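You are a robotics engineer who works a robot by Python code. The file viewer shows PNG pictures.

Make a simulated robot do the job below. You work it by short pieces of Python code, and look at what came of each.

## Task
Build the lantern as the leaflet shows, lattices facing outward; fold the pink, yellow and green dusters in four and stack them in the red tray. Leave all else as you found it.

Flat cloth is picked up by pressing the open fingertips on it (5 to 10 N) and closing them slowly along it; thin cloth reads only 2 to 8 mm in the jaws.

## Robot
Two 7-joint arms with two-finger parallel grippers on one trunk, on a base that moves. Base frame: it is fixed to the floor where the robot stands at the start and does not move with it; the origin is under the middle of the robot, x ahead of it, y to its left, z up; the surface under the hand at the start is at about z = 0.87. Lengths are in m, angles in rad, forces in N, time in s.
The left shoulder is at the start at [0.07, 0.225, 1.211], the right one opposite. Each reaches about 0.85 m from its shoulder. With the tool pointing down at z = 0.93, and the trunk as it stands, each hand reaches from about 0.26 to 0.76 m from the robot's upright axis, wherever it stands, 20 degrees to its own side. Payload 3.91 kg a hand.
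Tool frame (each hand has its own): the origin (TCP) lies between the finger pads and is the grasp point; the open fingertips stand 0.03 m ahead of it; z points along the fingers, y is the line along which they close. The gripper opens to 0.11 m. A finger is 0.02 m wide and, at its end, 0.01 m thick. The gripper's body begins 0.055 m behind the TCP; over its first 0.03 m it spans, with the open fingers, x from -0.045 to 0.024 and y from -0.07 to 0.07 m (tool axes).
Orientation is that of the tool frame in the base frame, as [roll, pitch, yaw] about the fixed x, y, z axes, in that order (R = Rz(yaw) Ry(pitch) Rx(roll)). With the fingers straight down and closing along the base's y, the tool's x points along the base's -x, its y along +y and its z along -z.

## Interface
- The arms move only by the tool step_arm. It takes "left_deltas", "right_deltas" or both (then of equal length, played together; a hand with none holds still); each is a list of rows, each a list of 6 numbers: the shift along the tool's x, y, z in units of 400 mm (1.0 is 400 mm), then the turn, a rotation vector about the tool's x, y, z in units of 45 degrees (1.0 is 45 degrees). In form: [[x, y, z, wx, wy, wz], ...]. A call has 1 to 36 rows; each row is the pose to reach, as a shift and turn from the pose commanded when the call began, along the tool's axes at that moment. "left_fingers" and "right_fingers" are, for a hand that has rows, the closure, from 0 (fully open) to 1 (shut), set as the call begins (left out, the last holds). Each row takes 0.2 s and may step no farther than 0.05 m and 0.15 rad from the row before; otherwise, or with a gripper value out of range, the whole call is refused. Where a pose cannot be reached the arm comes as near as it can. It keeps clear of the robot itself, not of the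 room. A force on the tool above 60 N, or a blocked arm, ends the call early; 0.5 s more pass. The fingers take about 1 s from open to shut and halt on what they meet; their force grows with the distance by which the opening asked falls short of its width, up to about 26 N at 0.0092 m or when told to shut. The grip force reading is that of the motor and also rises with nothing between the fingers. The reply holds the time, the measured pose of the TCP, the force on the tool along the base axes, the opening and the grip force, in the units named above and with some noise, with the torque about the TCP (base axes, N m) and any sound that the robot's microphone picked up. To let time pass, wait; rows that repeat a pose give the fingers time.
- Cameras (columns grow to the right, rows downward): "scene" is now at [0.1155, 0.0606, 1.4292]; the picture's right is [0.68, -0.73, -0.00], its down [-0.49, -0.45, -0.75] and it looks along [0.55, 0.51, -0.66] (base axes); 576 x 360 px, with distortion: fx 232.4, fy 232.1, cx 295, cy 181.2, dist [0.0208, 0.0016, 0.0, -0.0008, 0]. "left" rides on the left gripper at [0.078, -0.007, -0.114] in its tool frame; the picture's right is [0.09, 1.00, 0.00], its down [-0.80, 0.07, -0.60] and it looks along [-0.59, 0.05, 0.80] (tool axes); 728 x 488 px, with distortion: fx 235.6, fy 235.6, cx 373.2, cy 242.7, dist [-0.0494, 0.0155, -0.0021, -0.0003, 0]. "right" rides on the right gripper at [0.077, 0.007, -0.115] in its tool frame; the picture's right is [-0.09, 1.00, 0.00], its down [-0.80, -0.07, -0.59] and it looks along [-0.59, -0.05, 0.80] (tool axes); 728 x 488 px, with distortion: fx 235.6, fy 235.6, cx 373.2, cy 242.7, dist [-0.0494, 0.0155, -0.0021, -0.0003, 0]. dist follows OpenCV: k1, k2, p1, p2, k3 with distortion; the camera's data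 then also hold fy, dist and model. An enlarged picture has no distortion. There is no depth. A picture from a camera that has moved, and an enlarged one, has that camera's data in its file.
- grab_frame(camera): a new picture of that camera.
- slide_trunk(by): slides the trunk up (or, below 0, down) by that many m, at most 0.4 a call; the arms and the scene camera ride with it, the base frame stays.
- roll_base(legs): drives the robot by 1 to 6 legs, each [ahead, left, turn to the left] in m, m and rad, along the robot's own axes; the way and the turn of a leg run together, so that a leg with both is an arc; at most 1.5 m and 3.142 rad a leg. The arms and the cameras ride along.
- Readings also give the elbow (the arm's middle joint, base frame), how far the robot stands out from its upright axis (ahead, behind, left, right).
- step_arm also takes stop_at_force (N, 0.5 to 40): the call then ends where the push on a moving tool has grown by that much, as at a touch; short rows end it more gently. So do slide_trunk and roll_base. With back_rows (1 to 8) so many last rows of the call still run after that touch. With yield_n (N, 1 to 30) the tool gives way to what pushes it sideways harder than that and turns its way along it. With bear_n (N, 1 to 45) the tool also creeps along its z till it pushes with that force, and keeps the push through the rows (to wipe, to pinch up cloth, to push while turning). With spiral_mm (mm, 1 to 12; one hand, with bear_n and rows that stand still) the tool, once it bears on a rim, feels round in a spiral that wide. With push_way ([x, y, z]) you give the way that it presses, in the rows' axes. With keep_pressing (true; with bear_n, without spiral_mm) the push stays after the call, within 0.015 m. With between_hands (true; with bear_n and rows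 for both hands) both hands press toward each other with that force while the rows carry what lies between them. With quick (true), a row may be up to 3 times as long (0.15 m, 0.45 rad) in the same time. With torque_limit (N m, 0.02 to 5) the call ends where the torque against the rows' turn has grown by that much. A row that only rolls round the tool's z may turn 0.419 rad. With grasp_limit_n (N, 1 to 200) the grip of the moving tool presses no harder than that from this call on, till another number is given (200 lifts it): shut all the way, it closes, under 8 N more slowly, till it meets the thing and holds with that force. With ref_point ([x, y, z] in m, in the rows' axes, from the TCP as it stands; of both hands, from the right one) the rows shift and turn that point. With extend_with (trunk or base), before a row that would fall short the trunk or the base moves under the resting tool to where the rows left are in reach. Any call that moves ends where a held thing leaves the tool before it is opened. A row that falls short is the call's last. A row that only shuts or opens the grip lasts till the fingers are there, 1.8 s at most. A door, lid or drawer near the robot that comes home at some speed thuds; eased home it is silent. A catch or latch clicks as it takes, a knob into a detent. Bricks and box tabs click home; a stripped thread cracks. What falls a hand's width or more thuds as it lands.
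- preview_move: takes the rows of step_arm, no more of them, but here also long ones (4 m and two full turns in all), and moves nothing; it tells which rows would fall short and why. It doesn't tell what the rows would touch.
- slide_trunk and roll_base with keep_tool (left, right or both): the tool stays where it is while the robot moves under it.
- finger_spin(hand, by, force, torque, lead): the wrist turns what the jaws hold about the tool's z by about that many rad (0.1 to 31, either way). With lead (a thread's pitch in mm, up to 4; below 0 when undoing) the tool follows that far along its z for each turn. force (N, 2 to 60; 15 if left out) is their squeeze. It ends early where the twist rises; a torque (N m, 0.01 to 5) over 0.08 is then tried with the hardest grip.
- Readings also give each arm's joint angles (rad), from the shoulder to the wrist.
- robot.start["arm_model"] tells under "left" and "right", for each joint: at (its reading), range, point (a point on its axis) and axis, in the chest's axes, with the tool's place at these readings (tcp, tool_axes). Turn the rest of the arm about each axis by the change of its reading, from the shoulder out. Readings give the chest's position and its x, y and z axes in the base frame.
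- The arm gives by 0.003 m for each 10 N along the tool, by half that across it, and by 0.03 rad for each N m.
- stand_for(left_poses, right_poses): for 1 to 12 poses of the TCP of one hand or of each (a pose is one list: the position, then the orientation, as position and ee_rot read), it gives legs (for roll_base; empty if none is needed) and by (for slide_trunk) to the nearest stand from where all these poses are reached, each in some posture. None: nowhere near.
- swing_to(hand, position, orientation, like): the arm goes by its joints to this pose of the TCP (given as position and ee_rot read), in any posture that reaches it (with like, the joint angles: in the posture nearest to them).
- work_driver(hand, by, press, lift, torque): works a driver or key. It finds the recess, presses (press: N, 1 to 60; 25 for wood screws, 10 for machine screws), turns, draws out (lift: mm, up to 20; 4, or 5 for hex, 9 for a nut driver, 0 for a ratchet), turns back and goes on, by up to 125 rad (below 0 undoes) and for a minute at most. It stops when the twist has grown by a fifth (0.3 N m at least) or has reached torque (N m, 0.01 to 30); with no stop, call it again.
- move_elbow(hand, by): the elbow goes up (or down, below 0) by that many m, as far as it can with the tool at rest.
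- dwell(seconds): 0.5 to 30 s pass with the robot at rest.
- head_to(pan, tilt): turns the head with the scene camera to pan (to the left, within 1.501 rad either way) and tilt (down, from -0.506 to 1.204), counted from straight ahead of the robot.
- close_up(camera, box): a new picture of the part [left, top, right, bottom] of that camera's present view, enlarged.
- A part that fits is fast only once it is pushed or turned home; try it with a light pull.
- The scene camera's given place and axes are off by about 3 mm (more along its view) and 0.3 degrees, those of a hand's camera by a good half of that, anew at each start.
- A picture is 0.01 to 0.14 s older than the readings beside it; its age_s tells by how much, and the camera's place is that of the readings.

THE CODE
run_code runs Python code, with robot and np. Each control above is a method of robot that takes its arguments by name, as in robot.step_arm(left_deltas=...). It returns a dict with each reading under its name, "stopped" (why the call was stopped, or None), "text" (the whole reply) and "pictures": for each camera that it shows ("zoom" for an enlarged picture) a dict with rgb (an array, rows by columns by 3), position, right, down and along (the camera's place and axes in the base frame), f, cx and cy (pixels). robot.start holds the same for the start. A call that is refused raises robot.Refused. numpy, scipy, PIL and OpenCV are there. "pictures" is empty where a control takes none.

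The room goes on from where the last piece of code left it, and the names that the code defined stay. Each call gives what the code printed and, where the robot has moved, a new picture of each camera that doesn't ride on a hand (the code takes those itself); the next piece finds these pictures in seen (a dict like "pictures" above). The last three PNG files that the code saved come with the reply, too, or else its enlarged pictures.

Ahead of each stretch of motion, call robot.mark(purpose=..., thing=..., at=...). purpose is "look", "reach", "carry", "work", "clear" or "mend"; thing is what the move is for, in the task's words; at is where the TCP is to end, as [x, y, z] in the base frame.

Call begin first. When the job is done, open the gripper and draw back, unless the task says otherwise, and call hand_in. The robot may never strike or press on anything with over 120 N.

Request:
begin()

```text
The code runs in /workdir/runs/start0.
clock: 0.0
left_position: [0.3659, 0.494, 1.1386]
left_ee_rot: [-3.14, -0.002, 3.142]
left_contact_force: [0.0, 0.0, 0.0]
left_ft_torque: [0.0, 0.0, 0.0]
left_opening: 0.1099
left_grasp_force: 0.1
left_joint angles: [0.099, 2.386, -0.19, 1.805, -1.288, 0.77, 1.796]
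left_elbow: [0.068, 0.433, 1.427]
right_position: [0.444, 0.0101, 1.2955]
right_ee_rot: [-3.14, 0.0, -3.142]
right_contact_force: [0.0, 0.0, 0.0]
right_ft_torque: [0.0, 0.0, 0.0]
right_opening: 0.1099
right_grasp_force: 0.0
right_joint angles: [2.813, -0.168, -2.339, 1.251, -1.344, 1.443, 2.611]
right_elbow: [0.178, -0.161, 1.484]
trunk travel left (down, up): [-0.706, 0.234]
robot x, y, heading: [0.001, 0.0013, 0.001]
stands out: [0.5, 0.26, 0.56, 0.29]
chest position: [0.0036, 0.0027, 1.2104]
chest axes: [[1.0, 0.0, -0.0029], [0.0, 1.0, -0.0022], [0.0029, 0.0022, 1.0]]
head pan, tilt: [0.752, 0.723]
at 0 s; pictures: scene
```

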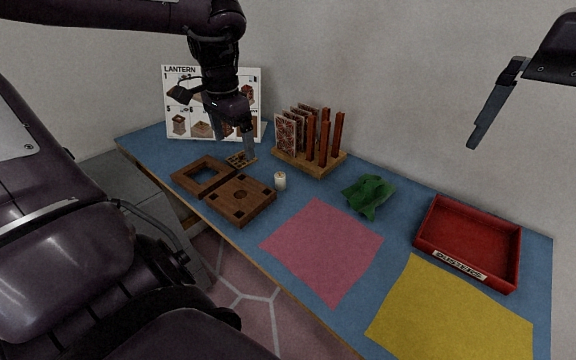

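```python
from PIL import Image
import os, json
print(robot.start.keys())
print(robot.start['arm_model'])
p=robot.start['pictures']['scene']
print({k:v for k,v in p.items() if k!='rgb'})
def save(p,name,scale=1):
    im=Image.fromarray(p['rgb'])
    if scale!=1: im=im.resize((int(im.width*scale),int(im.height*scale)),Image.LANCZOS)
    im.save(name)
r=robot.close_up(camera='scene',box=[150,55,280,150])
print(r['text'])
save(r['pictures']['zoom'],'a.png')
r=robot.grab_frame(camera='left'); save(r['pictures']['left'],'l.png',1.5)
r=robot.grab_frame(camera='right'); save(r['pictures']['right'],'r.png',1.5)
```

```text
dict_keys(['stopped', 'text', 'clock', 'left_position', 'left_ee_rot', 'left_contact_force', 'left_ft_torque', 'left_opening', 'left_grasp_force', 'left_joint angles', 'left_elbow', 'right_position', 'right_ee_rot', 'right_contact_force', 'right_ft_torque', 'right_opening', 'right_grasp_force', 'right_joint angles', 'right_elbow', 'trunk travel left (down, up)', 'robot x, y, heading', 'stands out', 'chest position', 'chest axes', 'head pan, tilt', 'pictures', 'arm_model'])
{'left': {'at': [0.10036, 2.38656, -0.19111, 1.80537, -1.28735, 0.77039, 1.79664], 'range': [[-1.15192, 2.96706], [-0.40143, 2.56563], [-2.56563, 2.56563], [0.03491, 2.51327], [-1.46608, 1.46608], [-2.00713, 2.00713], [-3.00197, 3.00197]], 'point': [[0.0664, 0.1523, 0.0007], [0.0664, 0.2223, 0.0009], [0.0597, 0.2838, 0.0662], [0.0637, 0.4302, 0.2181], [0.3462, 0.4372, 0.1762], [0.3582, 0.4882, 0.1227], [0.3585, 0.4884, 0.0677]], 'axis': [[0.0, -1.0, -0.0022], [0.9947, -0.0002, 0.1031], [0.0751, -0.6837, -0.7259], [-0.1196, 0.7165, -0.6872], [-0.1571, -0.6971, -0.6995], [-0.9746, 0.2238, -0.0041], [-0.005, -0.0034, 1.0]], 'slides': [False, False, False, False, False, False, False], 'tcp': [0.3591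, 0.4889, -0.0673], 'tool_axes': [[-1.0, -0.0002, -0.005], [-0.0002, 1.0, 0.0034], [0.005, 0.0034, -1.0]]}, 'right': {'at': [2.81417, -0.16738, -2.33804, 1.25088, -1.34338, 1.44321, 2.61031], 'range': [[-1.15192, 2.96706], [-0.40143, 2.56563], [-2.56563, 2.56563], [0.03491, 2.51327], [-1.46608, 1.46608], [-2.00713, 2.00713], [-3.00197, 3.00197]], 'point': [[0.0664, -0.1577, 0.0], [0.0664, -0.2277, -0.0001], [0.0947, -0.2129, 0.084], [0.1732, -0.1642, 0.2737], [0.3711, 0.0414, 0.2871], [0.4352, 0.0037, 0.2779], [0.4356, 0.0039, 0.2229]], 'axis': [[0.0, -1.0, -0.0022], [0.9478, 0.0007, -0.3189], [0.3144, 0.1644, 0.9349], [-0.7192, 0.6841, 0.1215], [0.1036, -0.0674, 0.9923], [0.5073, 0.8618, 0.0056], [0.0061, 0.0029, -1.0]], 'slides': [False, False, False, False, False, False, False], 'tcp': [0.4364, 0.0043, 0.0879], 'tool_axes': [[-1.0, 0.0008, -0.0061], [0.0008, 1.0, 0.0029], [0.0061, 0.0029, -1.0]]}}
{'position': array([0.1155, 0.0606, 1.4292]), 'right': array([ 6.834e-01, -7.301e-01, -4.000e-04]), 'down': array([-0.4854, -0.454 , -0.7472]), 'along': array([ 0.5453,  0.5108, -0.6646]), 'f': 232.4, 'cx': 295.0, 'cy': 181.2, 'fy': 232.1, 'dist': array([ 0.0208,  0.0016,  0.    , -0.0008,  0.    ]), 'model': 'radial', 'age_s': 0.048}
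3.79 times; it has an f, cx and cy of its own
at 0 s; pictures: a.png, l.png, r.png
```

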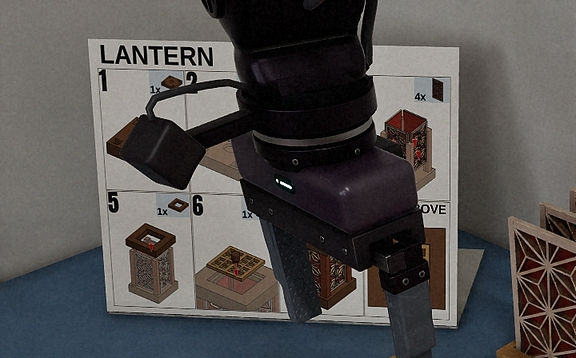

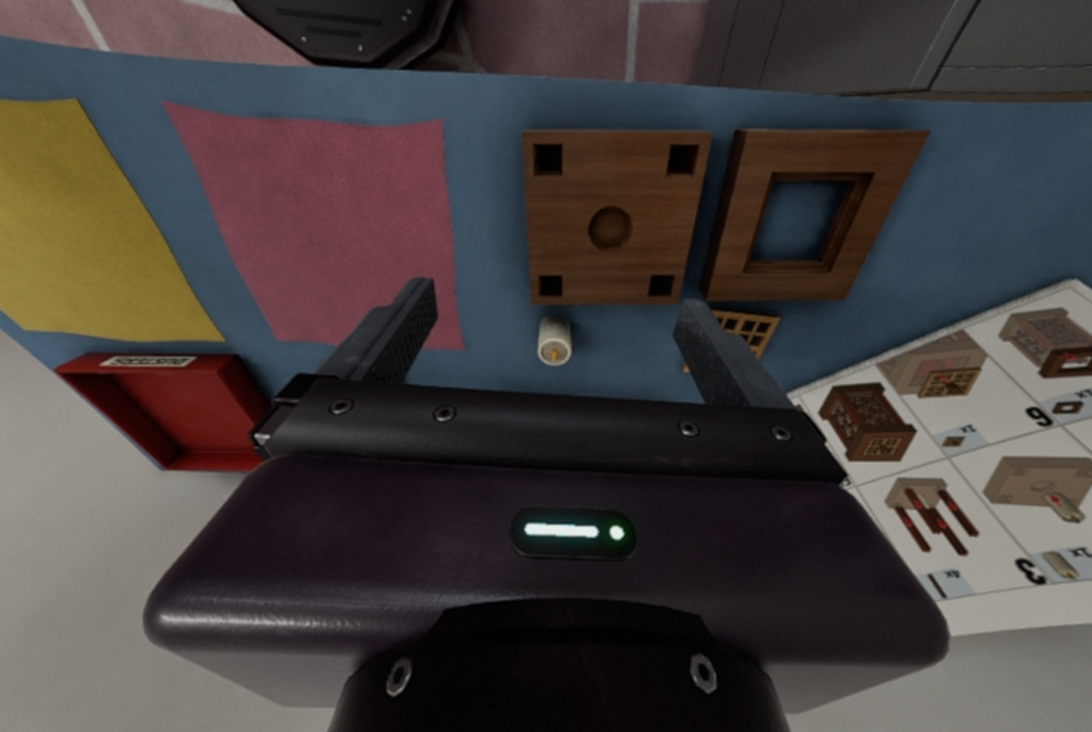

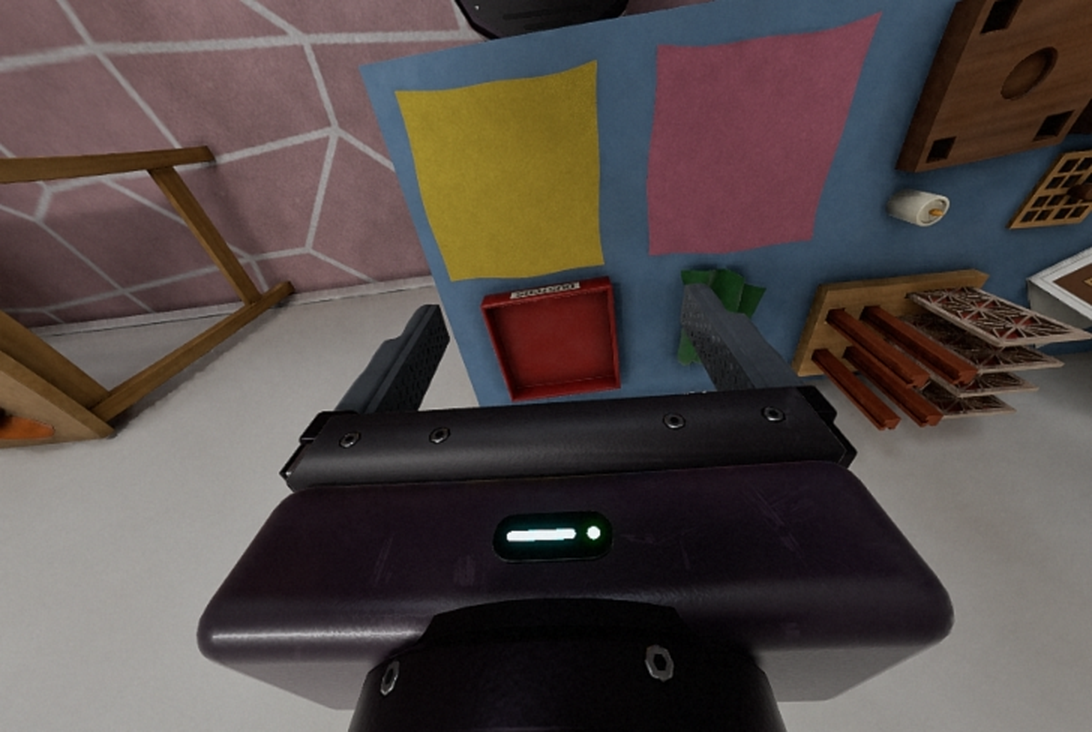

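```python
def cu(cam,box,name=None,scale=1,rot=0):
    r=robot.close_up(camera=cam,box=[int(b) for b in box])
    p=r['pictures']['zoom']
    if name:
        im=Image.fromarray(p['rgb'])
        if scale!=1: im=im.resize((int(im.width*scale),int(im.height*scale)),Image.LANCZOS)
        if rot: im=im.rotate(rot,expand=True)
        im.save(name)
    return p
p=cu('left',[520,180,728,430],'a.png',1.6,180)
print(p['rgb'].shape)
p=cu('scene',[260,90,360,190],'b.png',2)
print(p['rgb'].shape)
p=cu('scene',[160,140,300,235],'c.png',2)
```

```text
(485, 728, 3)
(358, 576, 3)
at 0 s; pictures: a.png, b.png, c.png
```

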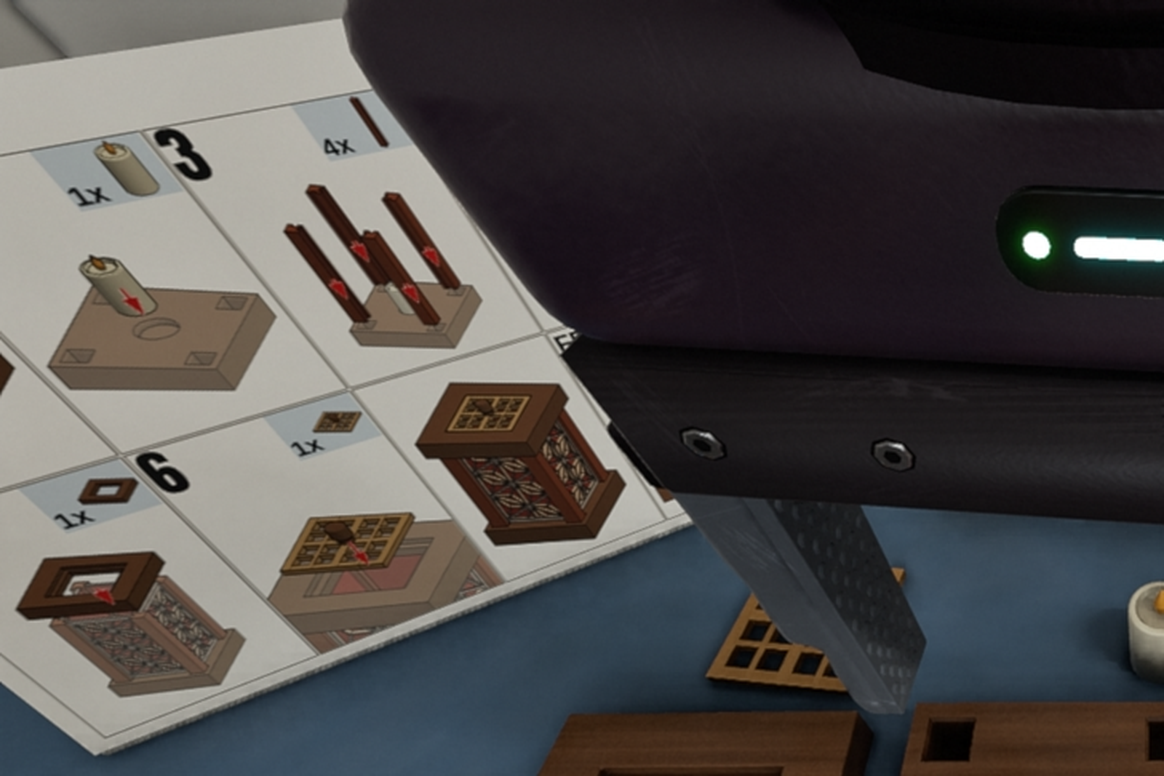

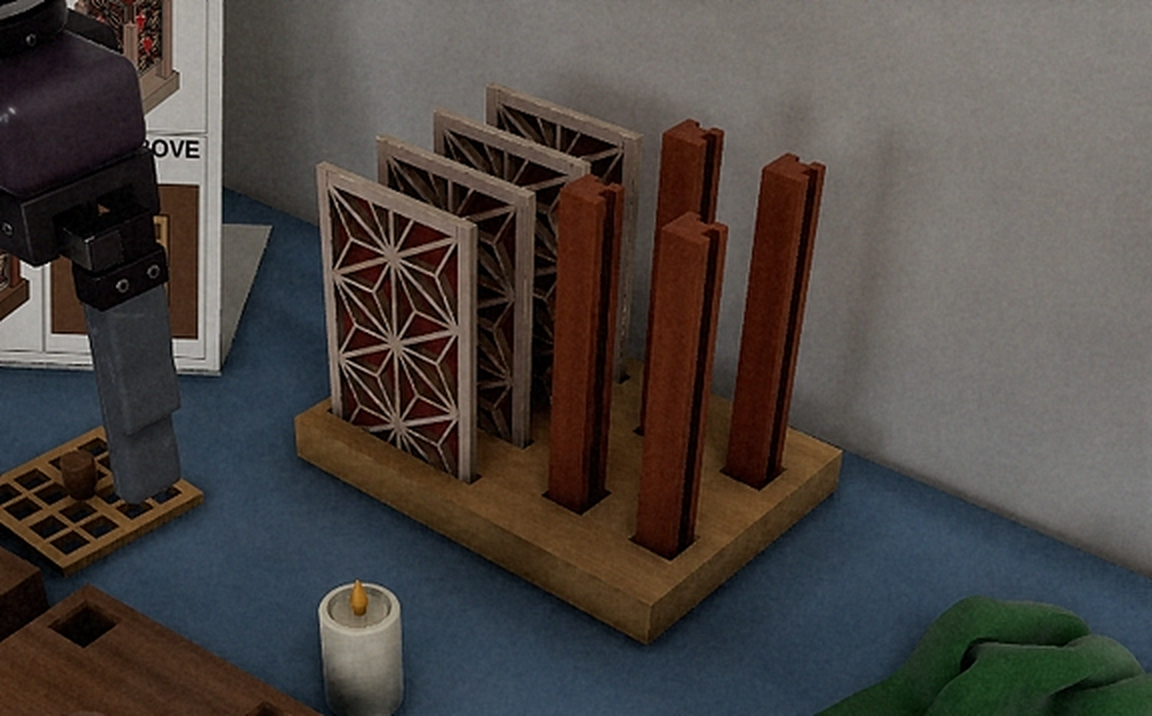

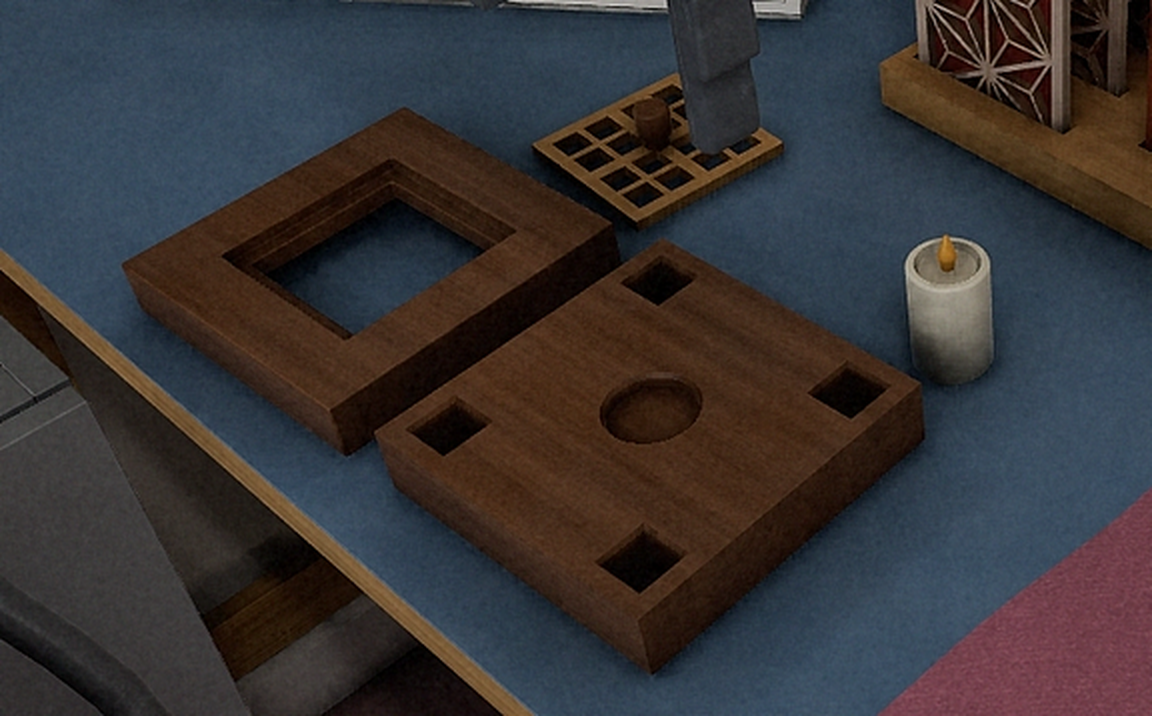

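```python
import cv2, pickle
from scipy.spatial.transform import Rotation as Rot
def ray(p,u,v):
    f=p['f']; fy=p.get('fy',f)
    d=p.get('dist',None)
    if d is not None and np.any(np.array(d)!=0):
        K=np.array([[f,0,p['cx']],[0,fy,p['cy']],[0,0,1.]])
        x,y=cv2.undistortPointsIter(np.array([[[u,v]]],float),K,np.array(d,float),None,None,(3,100,1e-9))[0,0]
    else:
        x=(u-p['cx'])/f; y=(v-p['cy'])/fy
    w=np.array(p['along'])+x*np.array(p['right'])+y*np.array(p['down'])
    return np.array(p['position']),w/np.linalg.norm(w)
def onz(p,u,v,z):
    o,w=ray(p,u,v); return o+w*(z-o[2])/w[2]
def proj(p,P):
    P=np.atleast_2d(np.array(P,float))-p['position']
    c=np.stack([P@p['right'],P@p['down'],P@p['along']],1)
    x=c[:,0]/c[:,2]; y=c[:,1]/c[:,2]
    d=p.get('dist',None)
    if d is not None:
        k1,k2,p1,p2,k3=d
        r2=x*x+y*y; s=1+k1*r2+k2*r2**2+k3*r2**3
        x,y=x*s+2*p1*x*y+p2*(r2+2*x*x), y*s+p1*(r2+2*y*y)+2*p2*x*y
    return np.stack([p['f']*x+p['cx'],p.get('fy',p['f'])*y+p['cy']],1)
def tri(*obs):
    A=np.zeros((3,3));b=np.zeros(3);L=[]
    for p,u,v in obs:
        o,w=ray(p,u,v); M=np.eye(3)-np.outer(w,w); A+=M;b+=M@o;L.append((o,M))
    X=np.linalg.solve(A,b)
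    return X,[float(np.linalg.norm(M@(X-o))) for o,M in L]
np.set_printoptions(precision=4,suppress=True,linewidth=150)
S0={}
S0['r_rack']=cu('right',[520,170,728,300],'a.png',1.6)
S0['s_rack']=cu('scene',[280,95,360,145],'b.png',2)
S0['s_leaf']=cu('scene',[190,70,286,145],'c.png',2)
print({k:v for k,v in S0['r_rack'].items() if k!='rgb'})
```

```text
{'position': array([0.3671, 0.0174, 1.4107]), 'right': array([ 0.0895,  0.996 , -0.0019]), 'down': array([ 0.8012, -0.071 ,  0.5943]), 'along': array([ 0.5917, -0.0548, -0.8043]), 'f': 792.4, 'cx': -502.8, 'cy': 267.0, 'age_s': 0.034}
at 0 s; pictures: a.png, b.png, c.png
```

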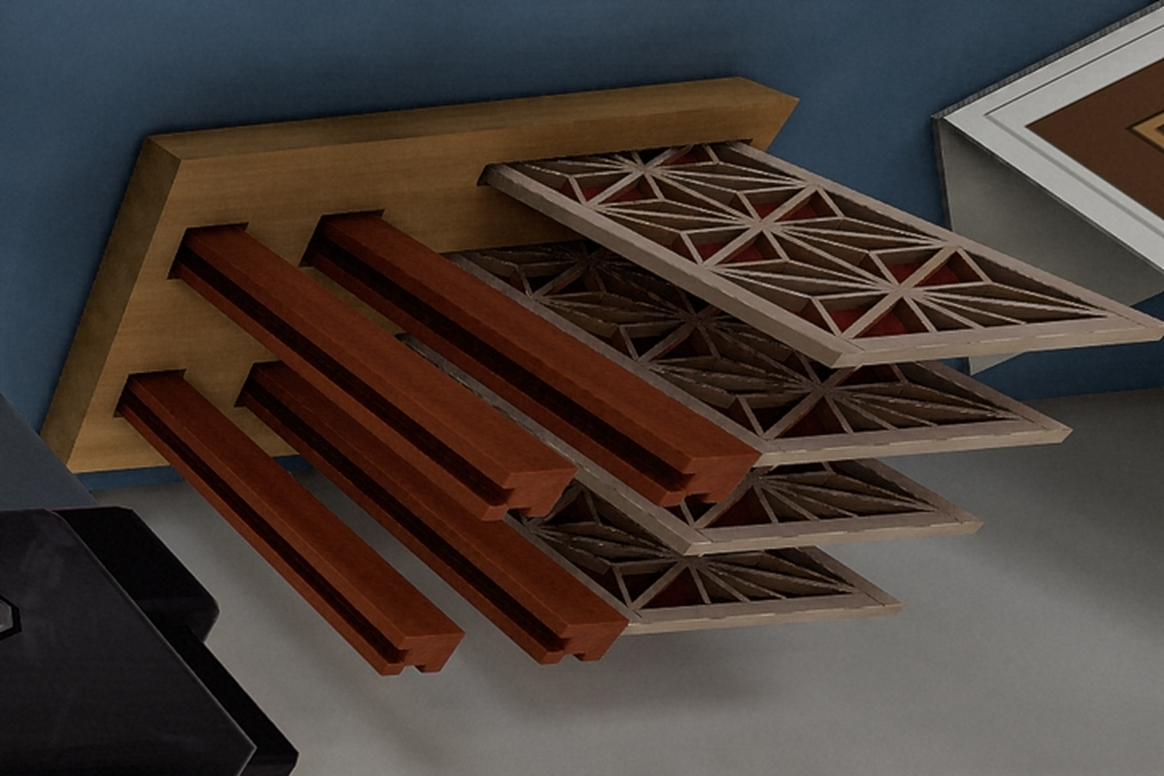

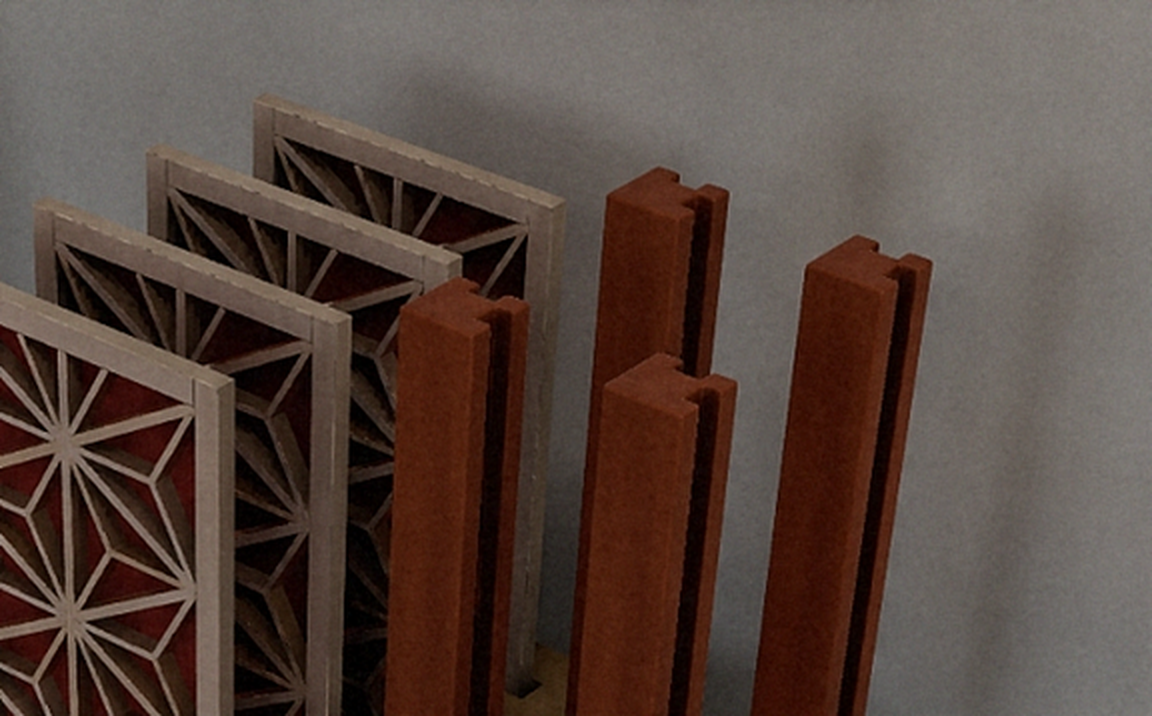

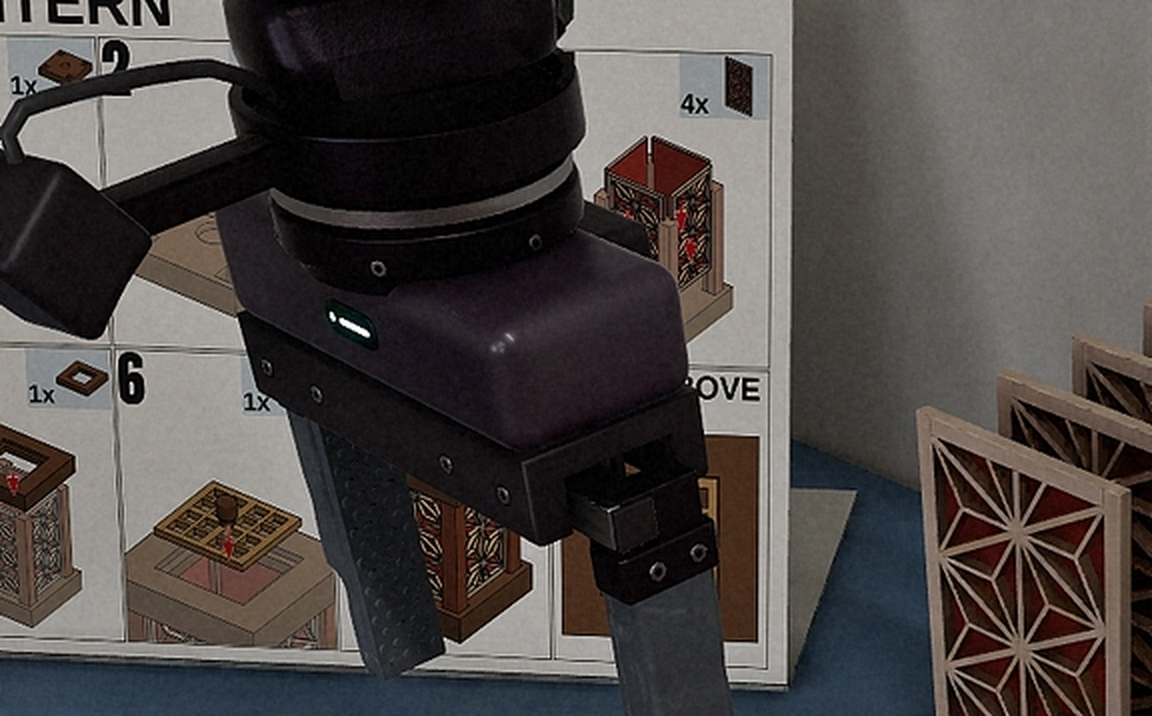

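```python
S0['l_base']=cu('left',[335,75,495,215],'a.png',1.6)
S0['r_base']=cu('right',[570,0,728,160],'b.png',1.6)
S0['s_base']=cu('scene',[195,165,291,230],'c.png',2)
for k in ['l_base','r_base','s_base']: print(S0[k]['rgb'].shape,S0[k]['f'])
```

```text
(485, 728, 3) 792.9
(485, 728, 3) 685.9
(358, 576, 3) 1281.9
at 0 s; pictures: a.png, b.png, c.png
```

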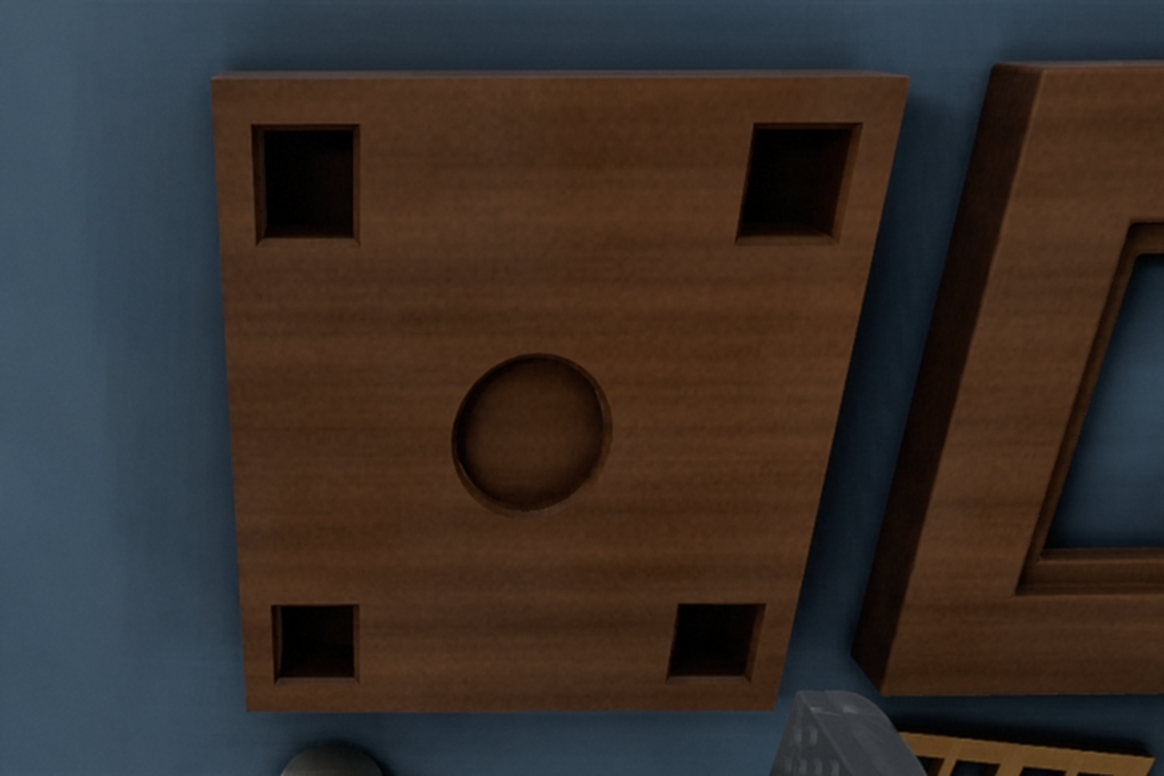

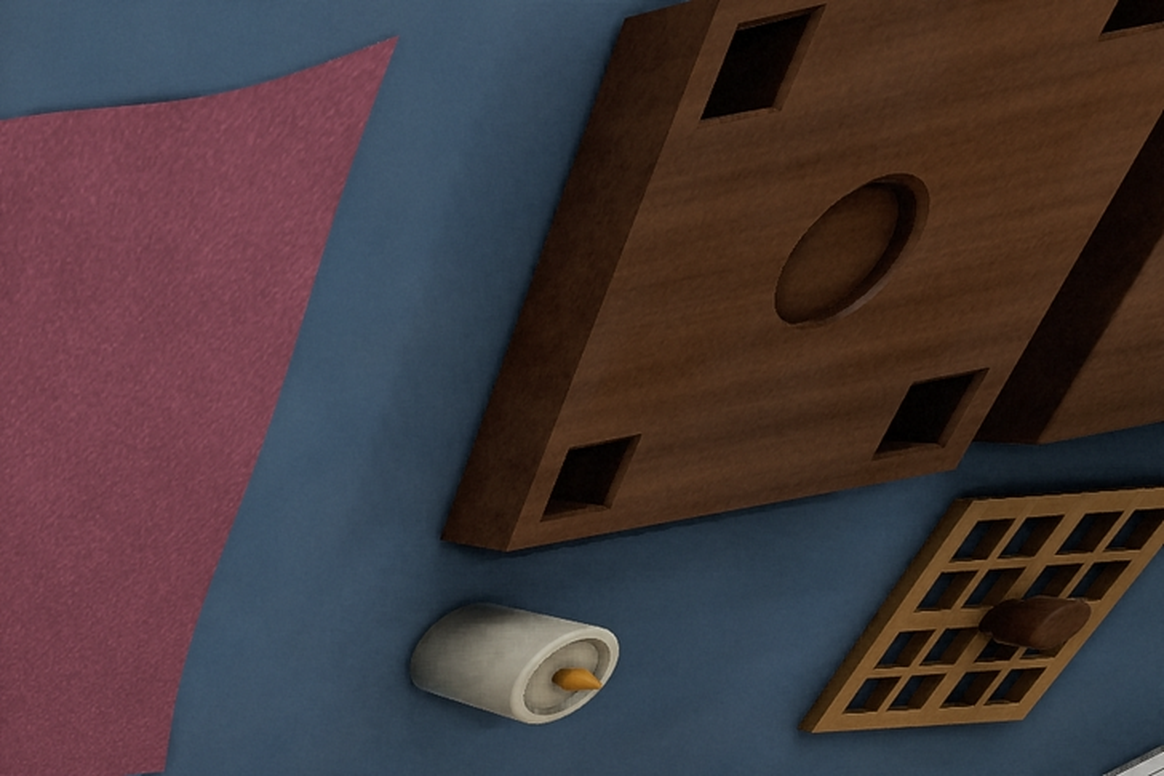

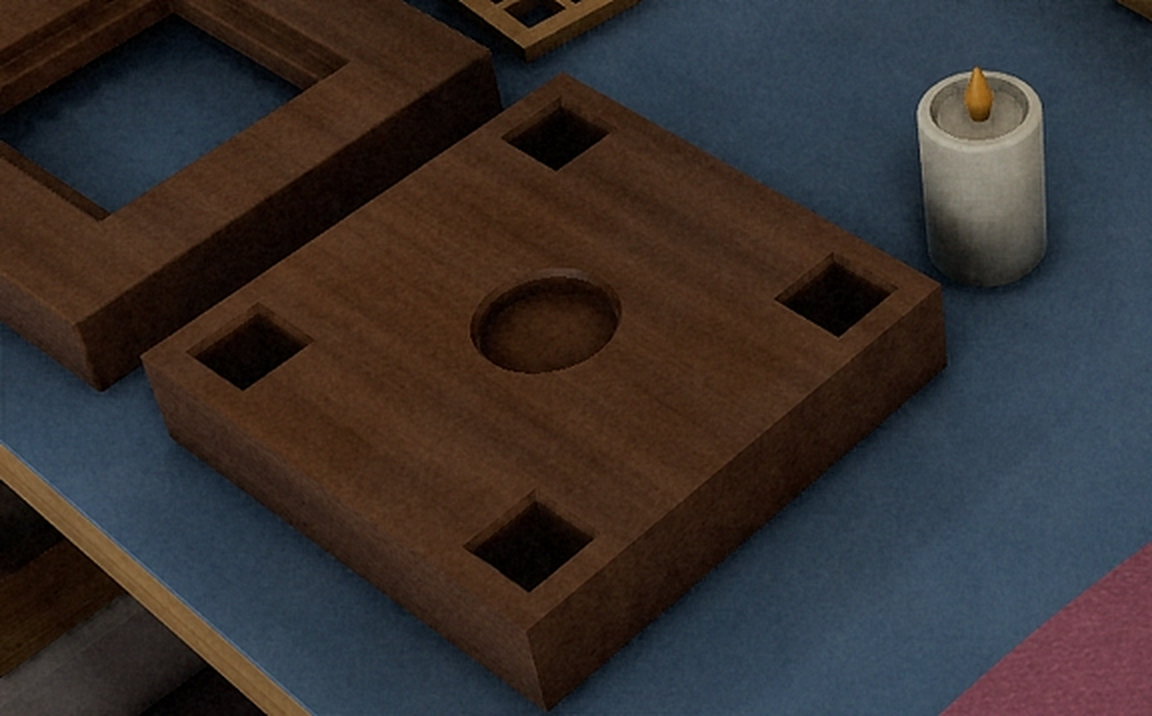

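```python
def O(p,U,V,s): return (p,(U+.5)/s-.5,(V+.5)/s-.5)
L=lambda U,V:O(S0['l_base'],U,V,1.6); Rr=lambda U,V:O(S0['r_base'],U,V,1.6); Sc=lambda U,V:O(S0['s_base'],U,V,2)
for n,obs in dict(mm=[L(212,77),Sc(529,625)],mp=[L(909,76),Sc(141,357)],pp=[L(774,710),Sc(562,73),Rr(955,468)],pm=[L(247,711),Sc(941,284),Rr(507,551)],
   pm_lr=[L(247,711),Rr(507,551)],pp_lr=[L(774,710),Rr(955,468)],
   pm_bot=[Sc(946,364),Rr(442,539)],
   h_pm_1=[L(271,604),Sc(838,336),Rr(568,449)],h_pm_2=[L(359,604),Sc(775,299),Rr(641,434)],h_pm_3=[L(358,682),Sc(833,253),Rr(616,506)],h_pm_4=[L(274,683),Sc(897,290),Rr(541,521)],
   flame=[Sc(976,67),Rr(602,685)]).items():
    print(n,*tri(*obs))
for z in [0.895,0.90]:
  print(z)
  for U,V in [(212,77),(909,76),(774,710),(247,711),(251,124),(360,124),(360,244),(256,245),(753,123),(862,123),(838,242),(735,243),(678,603),(765,603),(750,680),(666,680),(271,604),(359,604),(358,682),(274,683)]:
    print(onz(*L(U,V),z))
```

```text
mm [0.3076 0.4574 0.911 ] [0.0010548717135211493, 0.0010548717135209515]
mp [0.292  0.6136 0.9115] [0.0007574784548230847, 0.0007574784548231976]
pp [0.4549 0.6334 0.9035] [0.0029214110951986763, 0.003452973346928797, 0.0031327546310819824]
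pm [0.4691 0.4726 0.9054] [0.003059783713294266, 0.002438667145706527, 0.0028432599106306368]
pm_lr [0.4699 0.4721 0.903 ] [0.002532212977884262, 0.002532212977884296]
pp_lr [0.4562 0.6335 0.9005] [0.002336918208752516, 0.0023369182087525984]
pm_bot [0.4732 0.4793 0.865 ] [0.0014038956326670854, 0.0014038956326671605]
h_pm_1 [0.4345 0.4783 0.9053] [0.0031004854859961687, 0.0027739219086192037, 0.0033144863346615725]
h_pm_2 [0.4322 0.5035 0.9051] [0.0029229986371017446, 0.0025875060517207694, 0.003047923663514052]
h_pm_3 [0.456  0.5054 0.9065] [0.0030681007890337106, 0.001962387943692842, 0.0029385193630061834]
h_pm_4 [0.4591 0.4804 0.9053] [0.002998502997694748, 0.0023524384008328948, 0.0030107830457592887]
flame [0.5194 0.509  0.9373] [0.001956136963034419, 0.001956136963034514]
0.895
[0.3074 0.4564 0.895 ]
[0.2929 0.6193 0.895 ]
[0.4564 0.6346 0.895 ]
[0.4712 0.4711 0.895 ]
[0.316  0.4659 0.895 ]
[0.3137 0.4919 0.895 ]
[0.3391 0.4942 0.895 ]
[0.3416 0.4682 0.895 ]
[0.3053 0.5854 0.895 ]
[0.303  0.6114 0.895 ]
[0.3282 0.6136 0.895 ]
[0.3306 0.588  0.895 ]
[0.4248 0.5964 0.895 ]
[0.4225 0.622  0.895 ]
[0.4471 0.6244 0.895 ]
[0.4494 0.5987 0.895 ]
[0.4357 0.4768 0.895 ]
[0.4334 0.5027 0.895 ]
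[0.4584 0.5047 0.895 ]
[0.461 0.479 0.895]
0.9
[0.3072 0.4568 0.9   ]
[0.2928 0.6175 0.9   ]
[0.454  0.6325 0.9   ]
[0.4687 0.4713 0.9   ]
[0.3156 0.4662 0.9   ]
[0.3133 0.4918 0.9   ]
[0.3384 0.4941 0.9   ]
[0.3409 0.4685 0.9   ]
[0.305  0.5841 0.9   ]
[0.3028 0.6097 0.9   ]
[0.3276 0.6119 0.9   ]
[0.3301 0.5866 0.9   ]
[0.4229 0.5949 0.9   ]
[0.4206 0.6201 0.9   ]
[0.4449 0.6225 0.9   ]
[0.4471 0.5972 0.9   ]
[0.4336 0.4769 0.9   ]
[0.4314 0.5025 0.9   ]
[0.456  0.5044 0.9   ]
[0.4586 0.4791 0.9   ]
at 0 s; pictures: none, as the robot has not moved
```

```python
from PIL import ImageDraw
def ortho(p,xr,yr,z,res=0.001,grid=0.1,name=None):
    # picture: up = +x, left = +y
    xs=np.arange(xr[1],xr[0],-res); ys=np.arange(yr[1],yr[0],-res)
    X,Y=np.meshgrid(xs,ys,indexing='ij')
    P=np.stack([X.ravel(),Y.ravel(),np.full(X.size,z)],1)
    uv=proj(p,P)
    dep=(P-p['position'])@p['along']
    uv[dep<0.01]=-10
    im=cv2.remap(p['rgb'],uv[:,0].reshape(X.shape).astype(np.float32),uv[:,1].reshape(X.shape).astype(np.float32),cv2.INTER_CUBIC)
    if name:
        drawgrid(im,xr,yr,res,grid).save(name)
    return im
def drawgrid(im,xr,yr,res,grid):
    I=Image.fromarray(im).copy(); d=ImageDraw.Draw(I,'RGBA')
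    if grid:
        for x in np.arange(np.ceil(xr[0]/grid)*grid,xr[1],grid):
            v=(xr[1]-x)/res; d.line([(0,v),(I.width,v)],fill=(255,255,255,70)); d.text((2,v),'%.2f'%x,fill=(255,255,0,255))
        for y in np.arange(np.ceil(yr[0]/grid)*grid,yr[1],grid):
            u=(yr[1]-y)/res; d.line([(u,0),(u,I.height)],fill=(255,255,255,70)); d.text((u,2),'%.2f'%y,fill=(255,255,0,255))
    return I
S0['scene']=robot.grab_frame(camera='scene')['pictures']['scene']
S0['left']=robot.grab_frame(camera='left')['pictures']['left']
S0['right']=robot.grab_frame(camera='right')['pictures']['right']
ortho(S0['scene'],(0.1,1.0),(-0.4,1.2),0.87,0.0013,name='a.png')
ortho(S0['right'],(0.1,1.0),(-0.4,1.2),0.87,0.0013,name='b.png')
ortho(S0['left'],(-0.6,1.0),(-0.6,1.6),0.0,0.002,name='c.png');
```

```text
at 0 s; pictures: a.png, b.png, c.png
```

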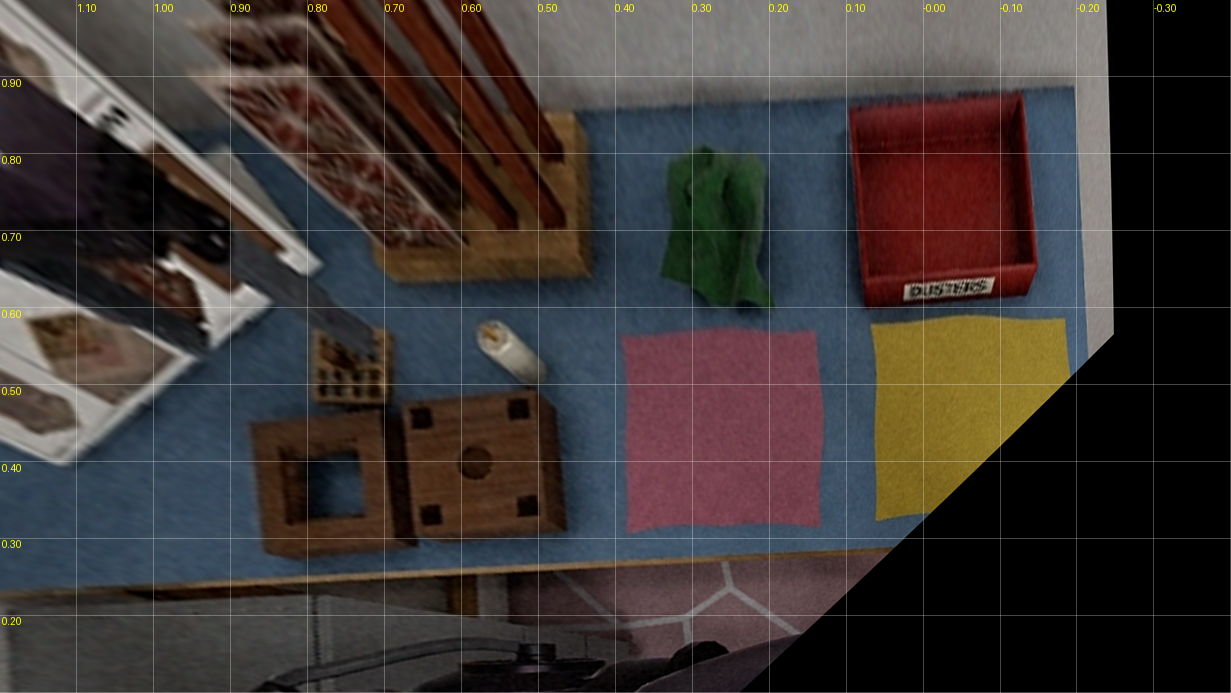

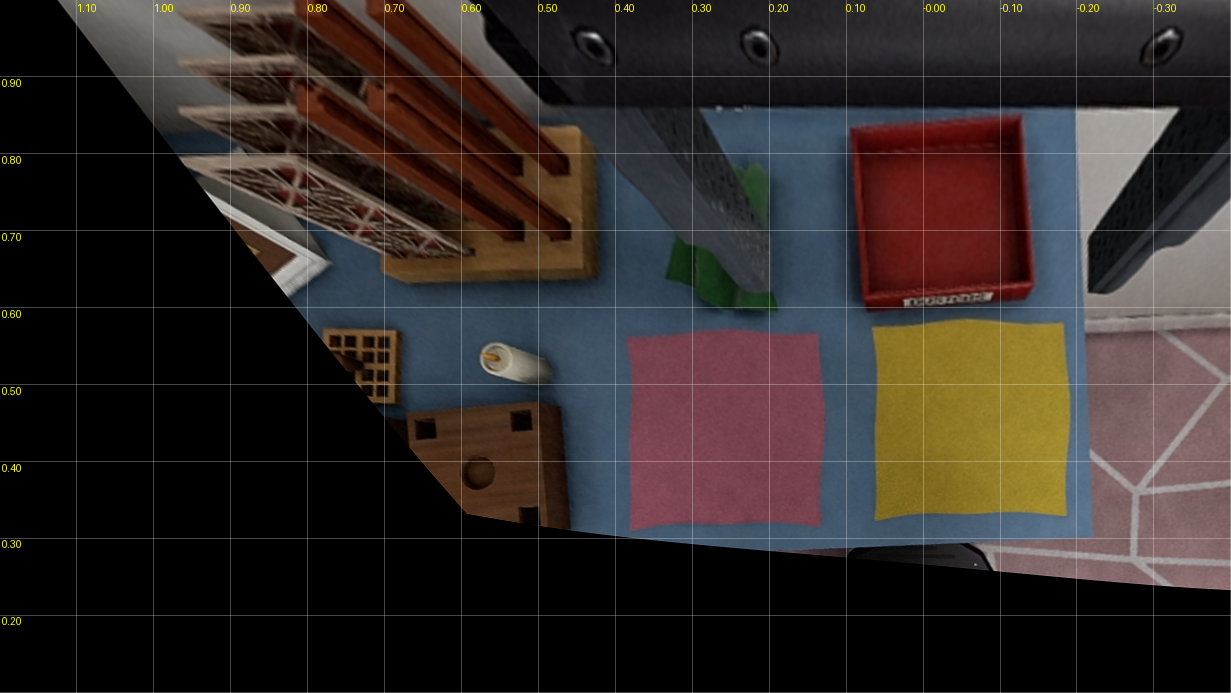

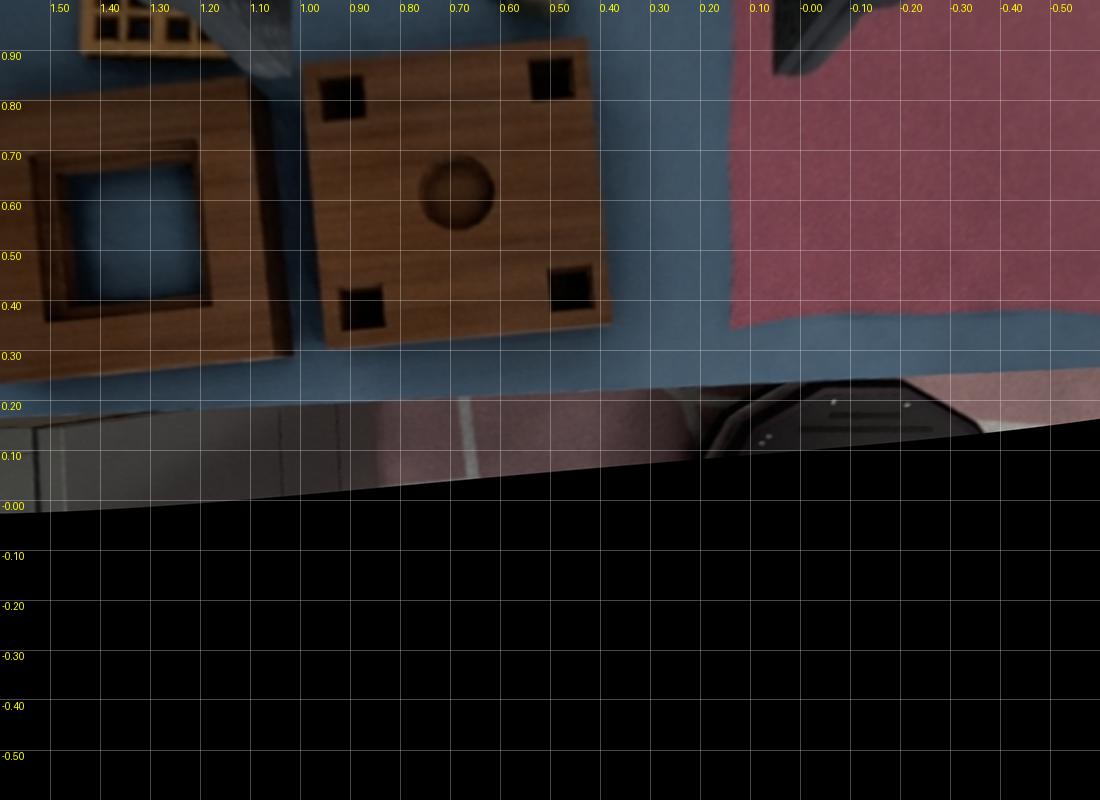

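```python
Rk=lambda U,V:O(S0['r_rack'],U,V,1.6); Sk=lambda U,V:O(S0['s_rack'],U,V,2); Sl=lambda U,V:O(S0['s_leaf'],U,V,2)
for n,obs in dict(
 postA_mm=[Rk(507,474),Sk(697,403)],postA_mp=[Rk(577,467),Sk(604,383)],
 postB_mm=[Rk(692,458),Sk(489,323)],postB_mp=[Rk(761,451),Sk(400,307)],
 postC_mm=[Rk(403,637),Sk(896,284)],postC_mp=[Rk(465,632),Sk(805,266)],
 postD_mm=[Rk(569,625),Sk(694,209)],postD_mp=[Rk(629,620),Sk(607,195)],
 p1_mm=[Rk(846,353),Sk(218,387)],p1_pm=[Rk(838,366),Sk(234,378)],
 p2_mm=[Rk(771,452),Sk(335,322)],p2_mp=[Rk(1072,429),Sk(33,204)],
 p3_mm=[Rk(694,542),Sk(446,262)],p3_mp=[Rk(982,521),Sk(147,151)],
 p4_mm=[Rk(630,623),Sk(552,207)],p4_mp=[Rk(902,604),Sk(253,100)],
 ).items():
    print(n,*tri(*obs))
p=cu('scene',[0,130,240,360],'a.png',2)
p=cu('scene',[330,150,540,300],'b.png',2)
p=cu('right',[0,0,330,330],'c.png',1.5)
```

```text
postA_mm [0.6753 0.439  1.0757] [0.00396546989733658, 0.003965469897336633]
postA_mp [0.679  0.4675 1.0698] [0.0032450789203309223, 0.003245078920331089]
postB_mm [0.6732 0.4966 1.076 ] [0.0037954746462859597, 0.003795474646285747]
postB_mp [0.6784 0.5278 1.0684] [0.003089780237755092, 0.0030897802377549987]
postC_mm [0.7548 0.4413 1.0751] [0.0036993988574358463, 0.0036993988574354998]
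postC_mp [0.761  0.471  1.0684] [0.003062777497576337, 0.0030627774975766618]
postD_mm [0.7521 0.4981 1.0765] [0.003757749549205553, 0.0037577495492059237]
postD_mp [0.7607 0.5308 1.0677] [0.003166523403883164, 0.003166523403883303]
p1_mm [0.6593 0.5686 1.0413] [0.0025201918760569208, 0.0025201918760570183]
p1_pm [0.6638 0.5675 1.0425] [0.002405321927632366, 0.0024053219276325135]
p2_mm [0.7016 0.5682 1.043 ] [0.002603624460541668, 0.00260362446054184]
p2_mp [0.7051 0.6794 1.0379] [0.0029645412059021276, 0.002964541205902229]
p3_mm [0.7484 0.5711 1.041 ] [0.0033199928393485498, 0.003319992839348421]
p3_mp [0.7501 0.6803 1.0377] [0.0032043821572975265, 0.003204382157297519]
p4_mm [0.7933 0.5722 1.0408] [0.00323330273562286, 0.0032333027356222393]
p4_mp [0.7964 0.6831 1.0368] [0.003490813480385728, 0.003490813480385822]
at 0 s; pictures: a.png, b.png, c.png
```

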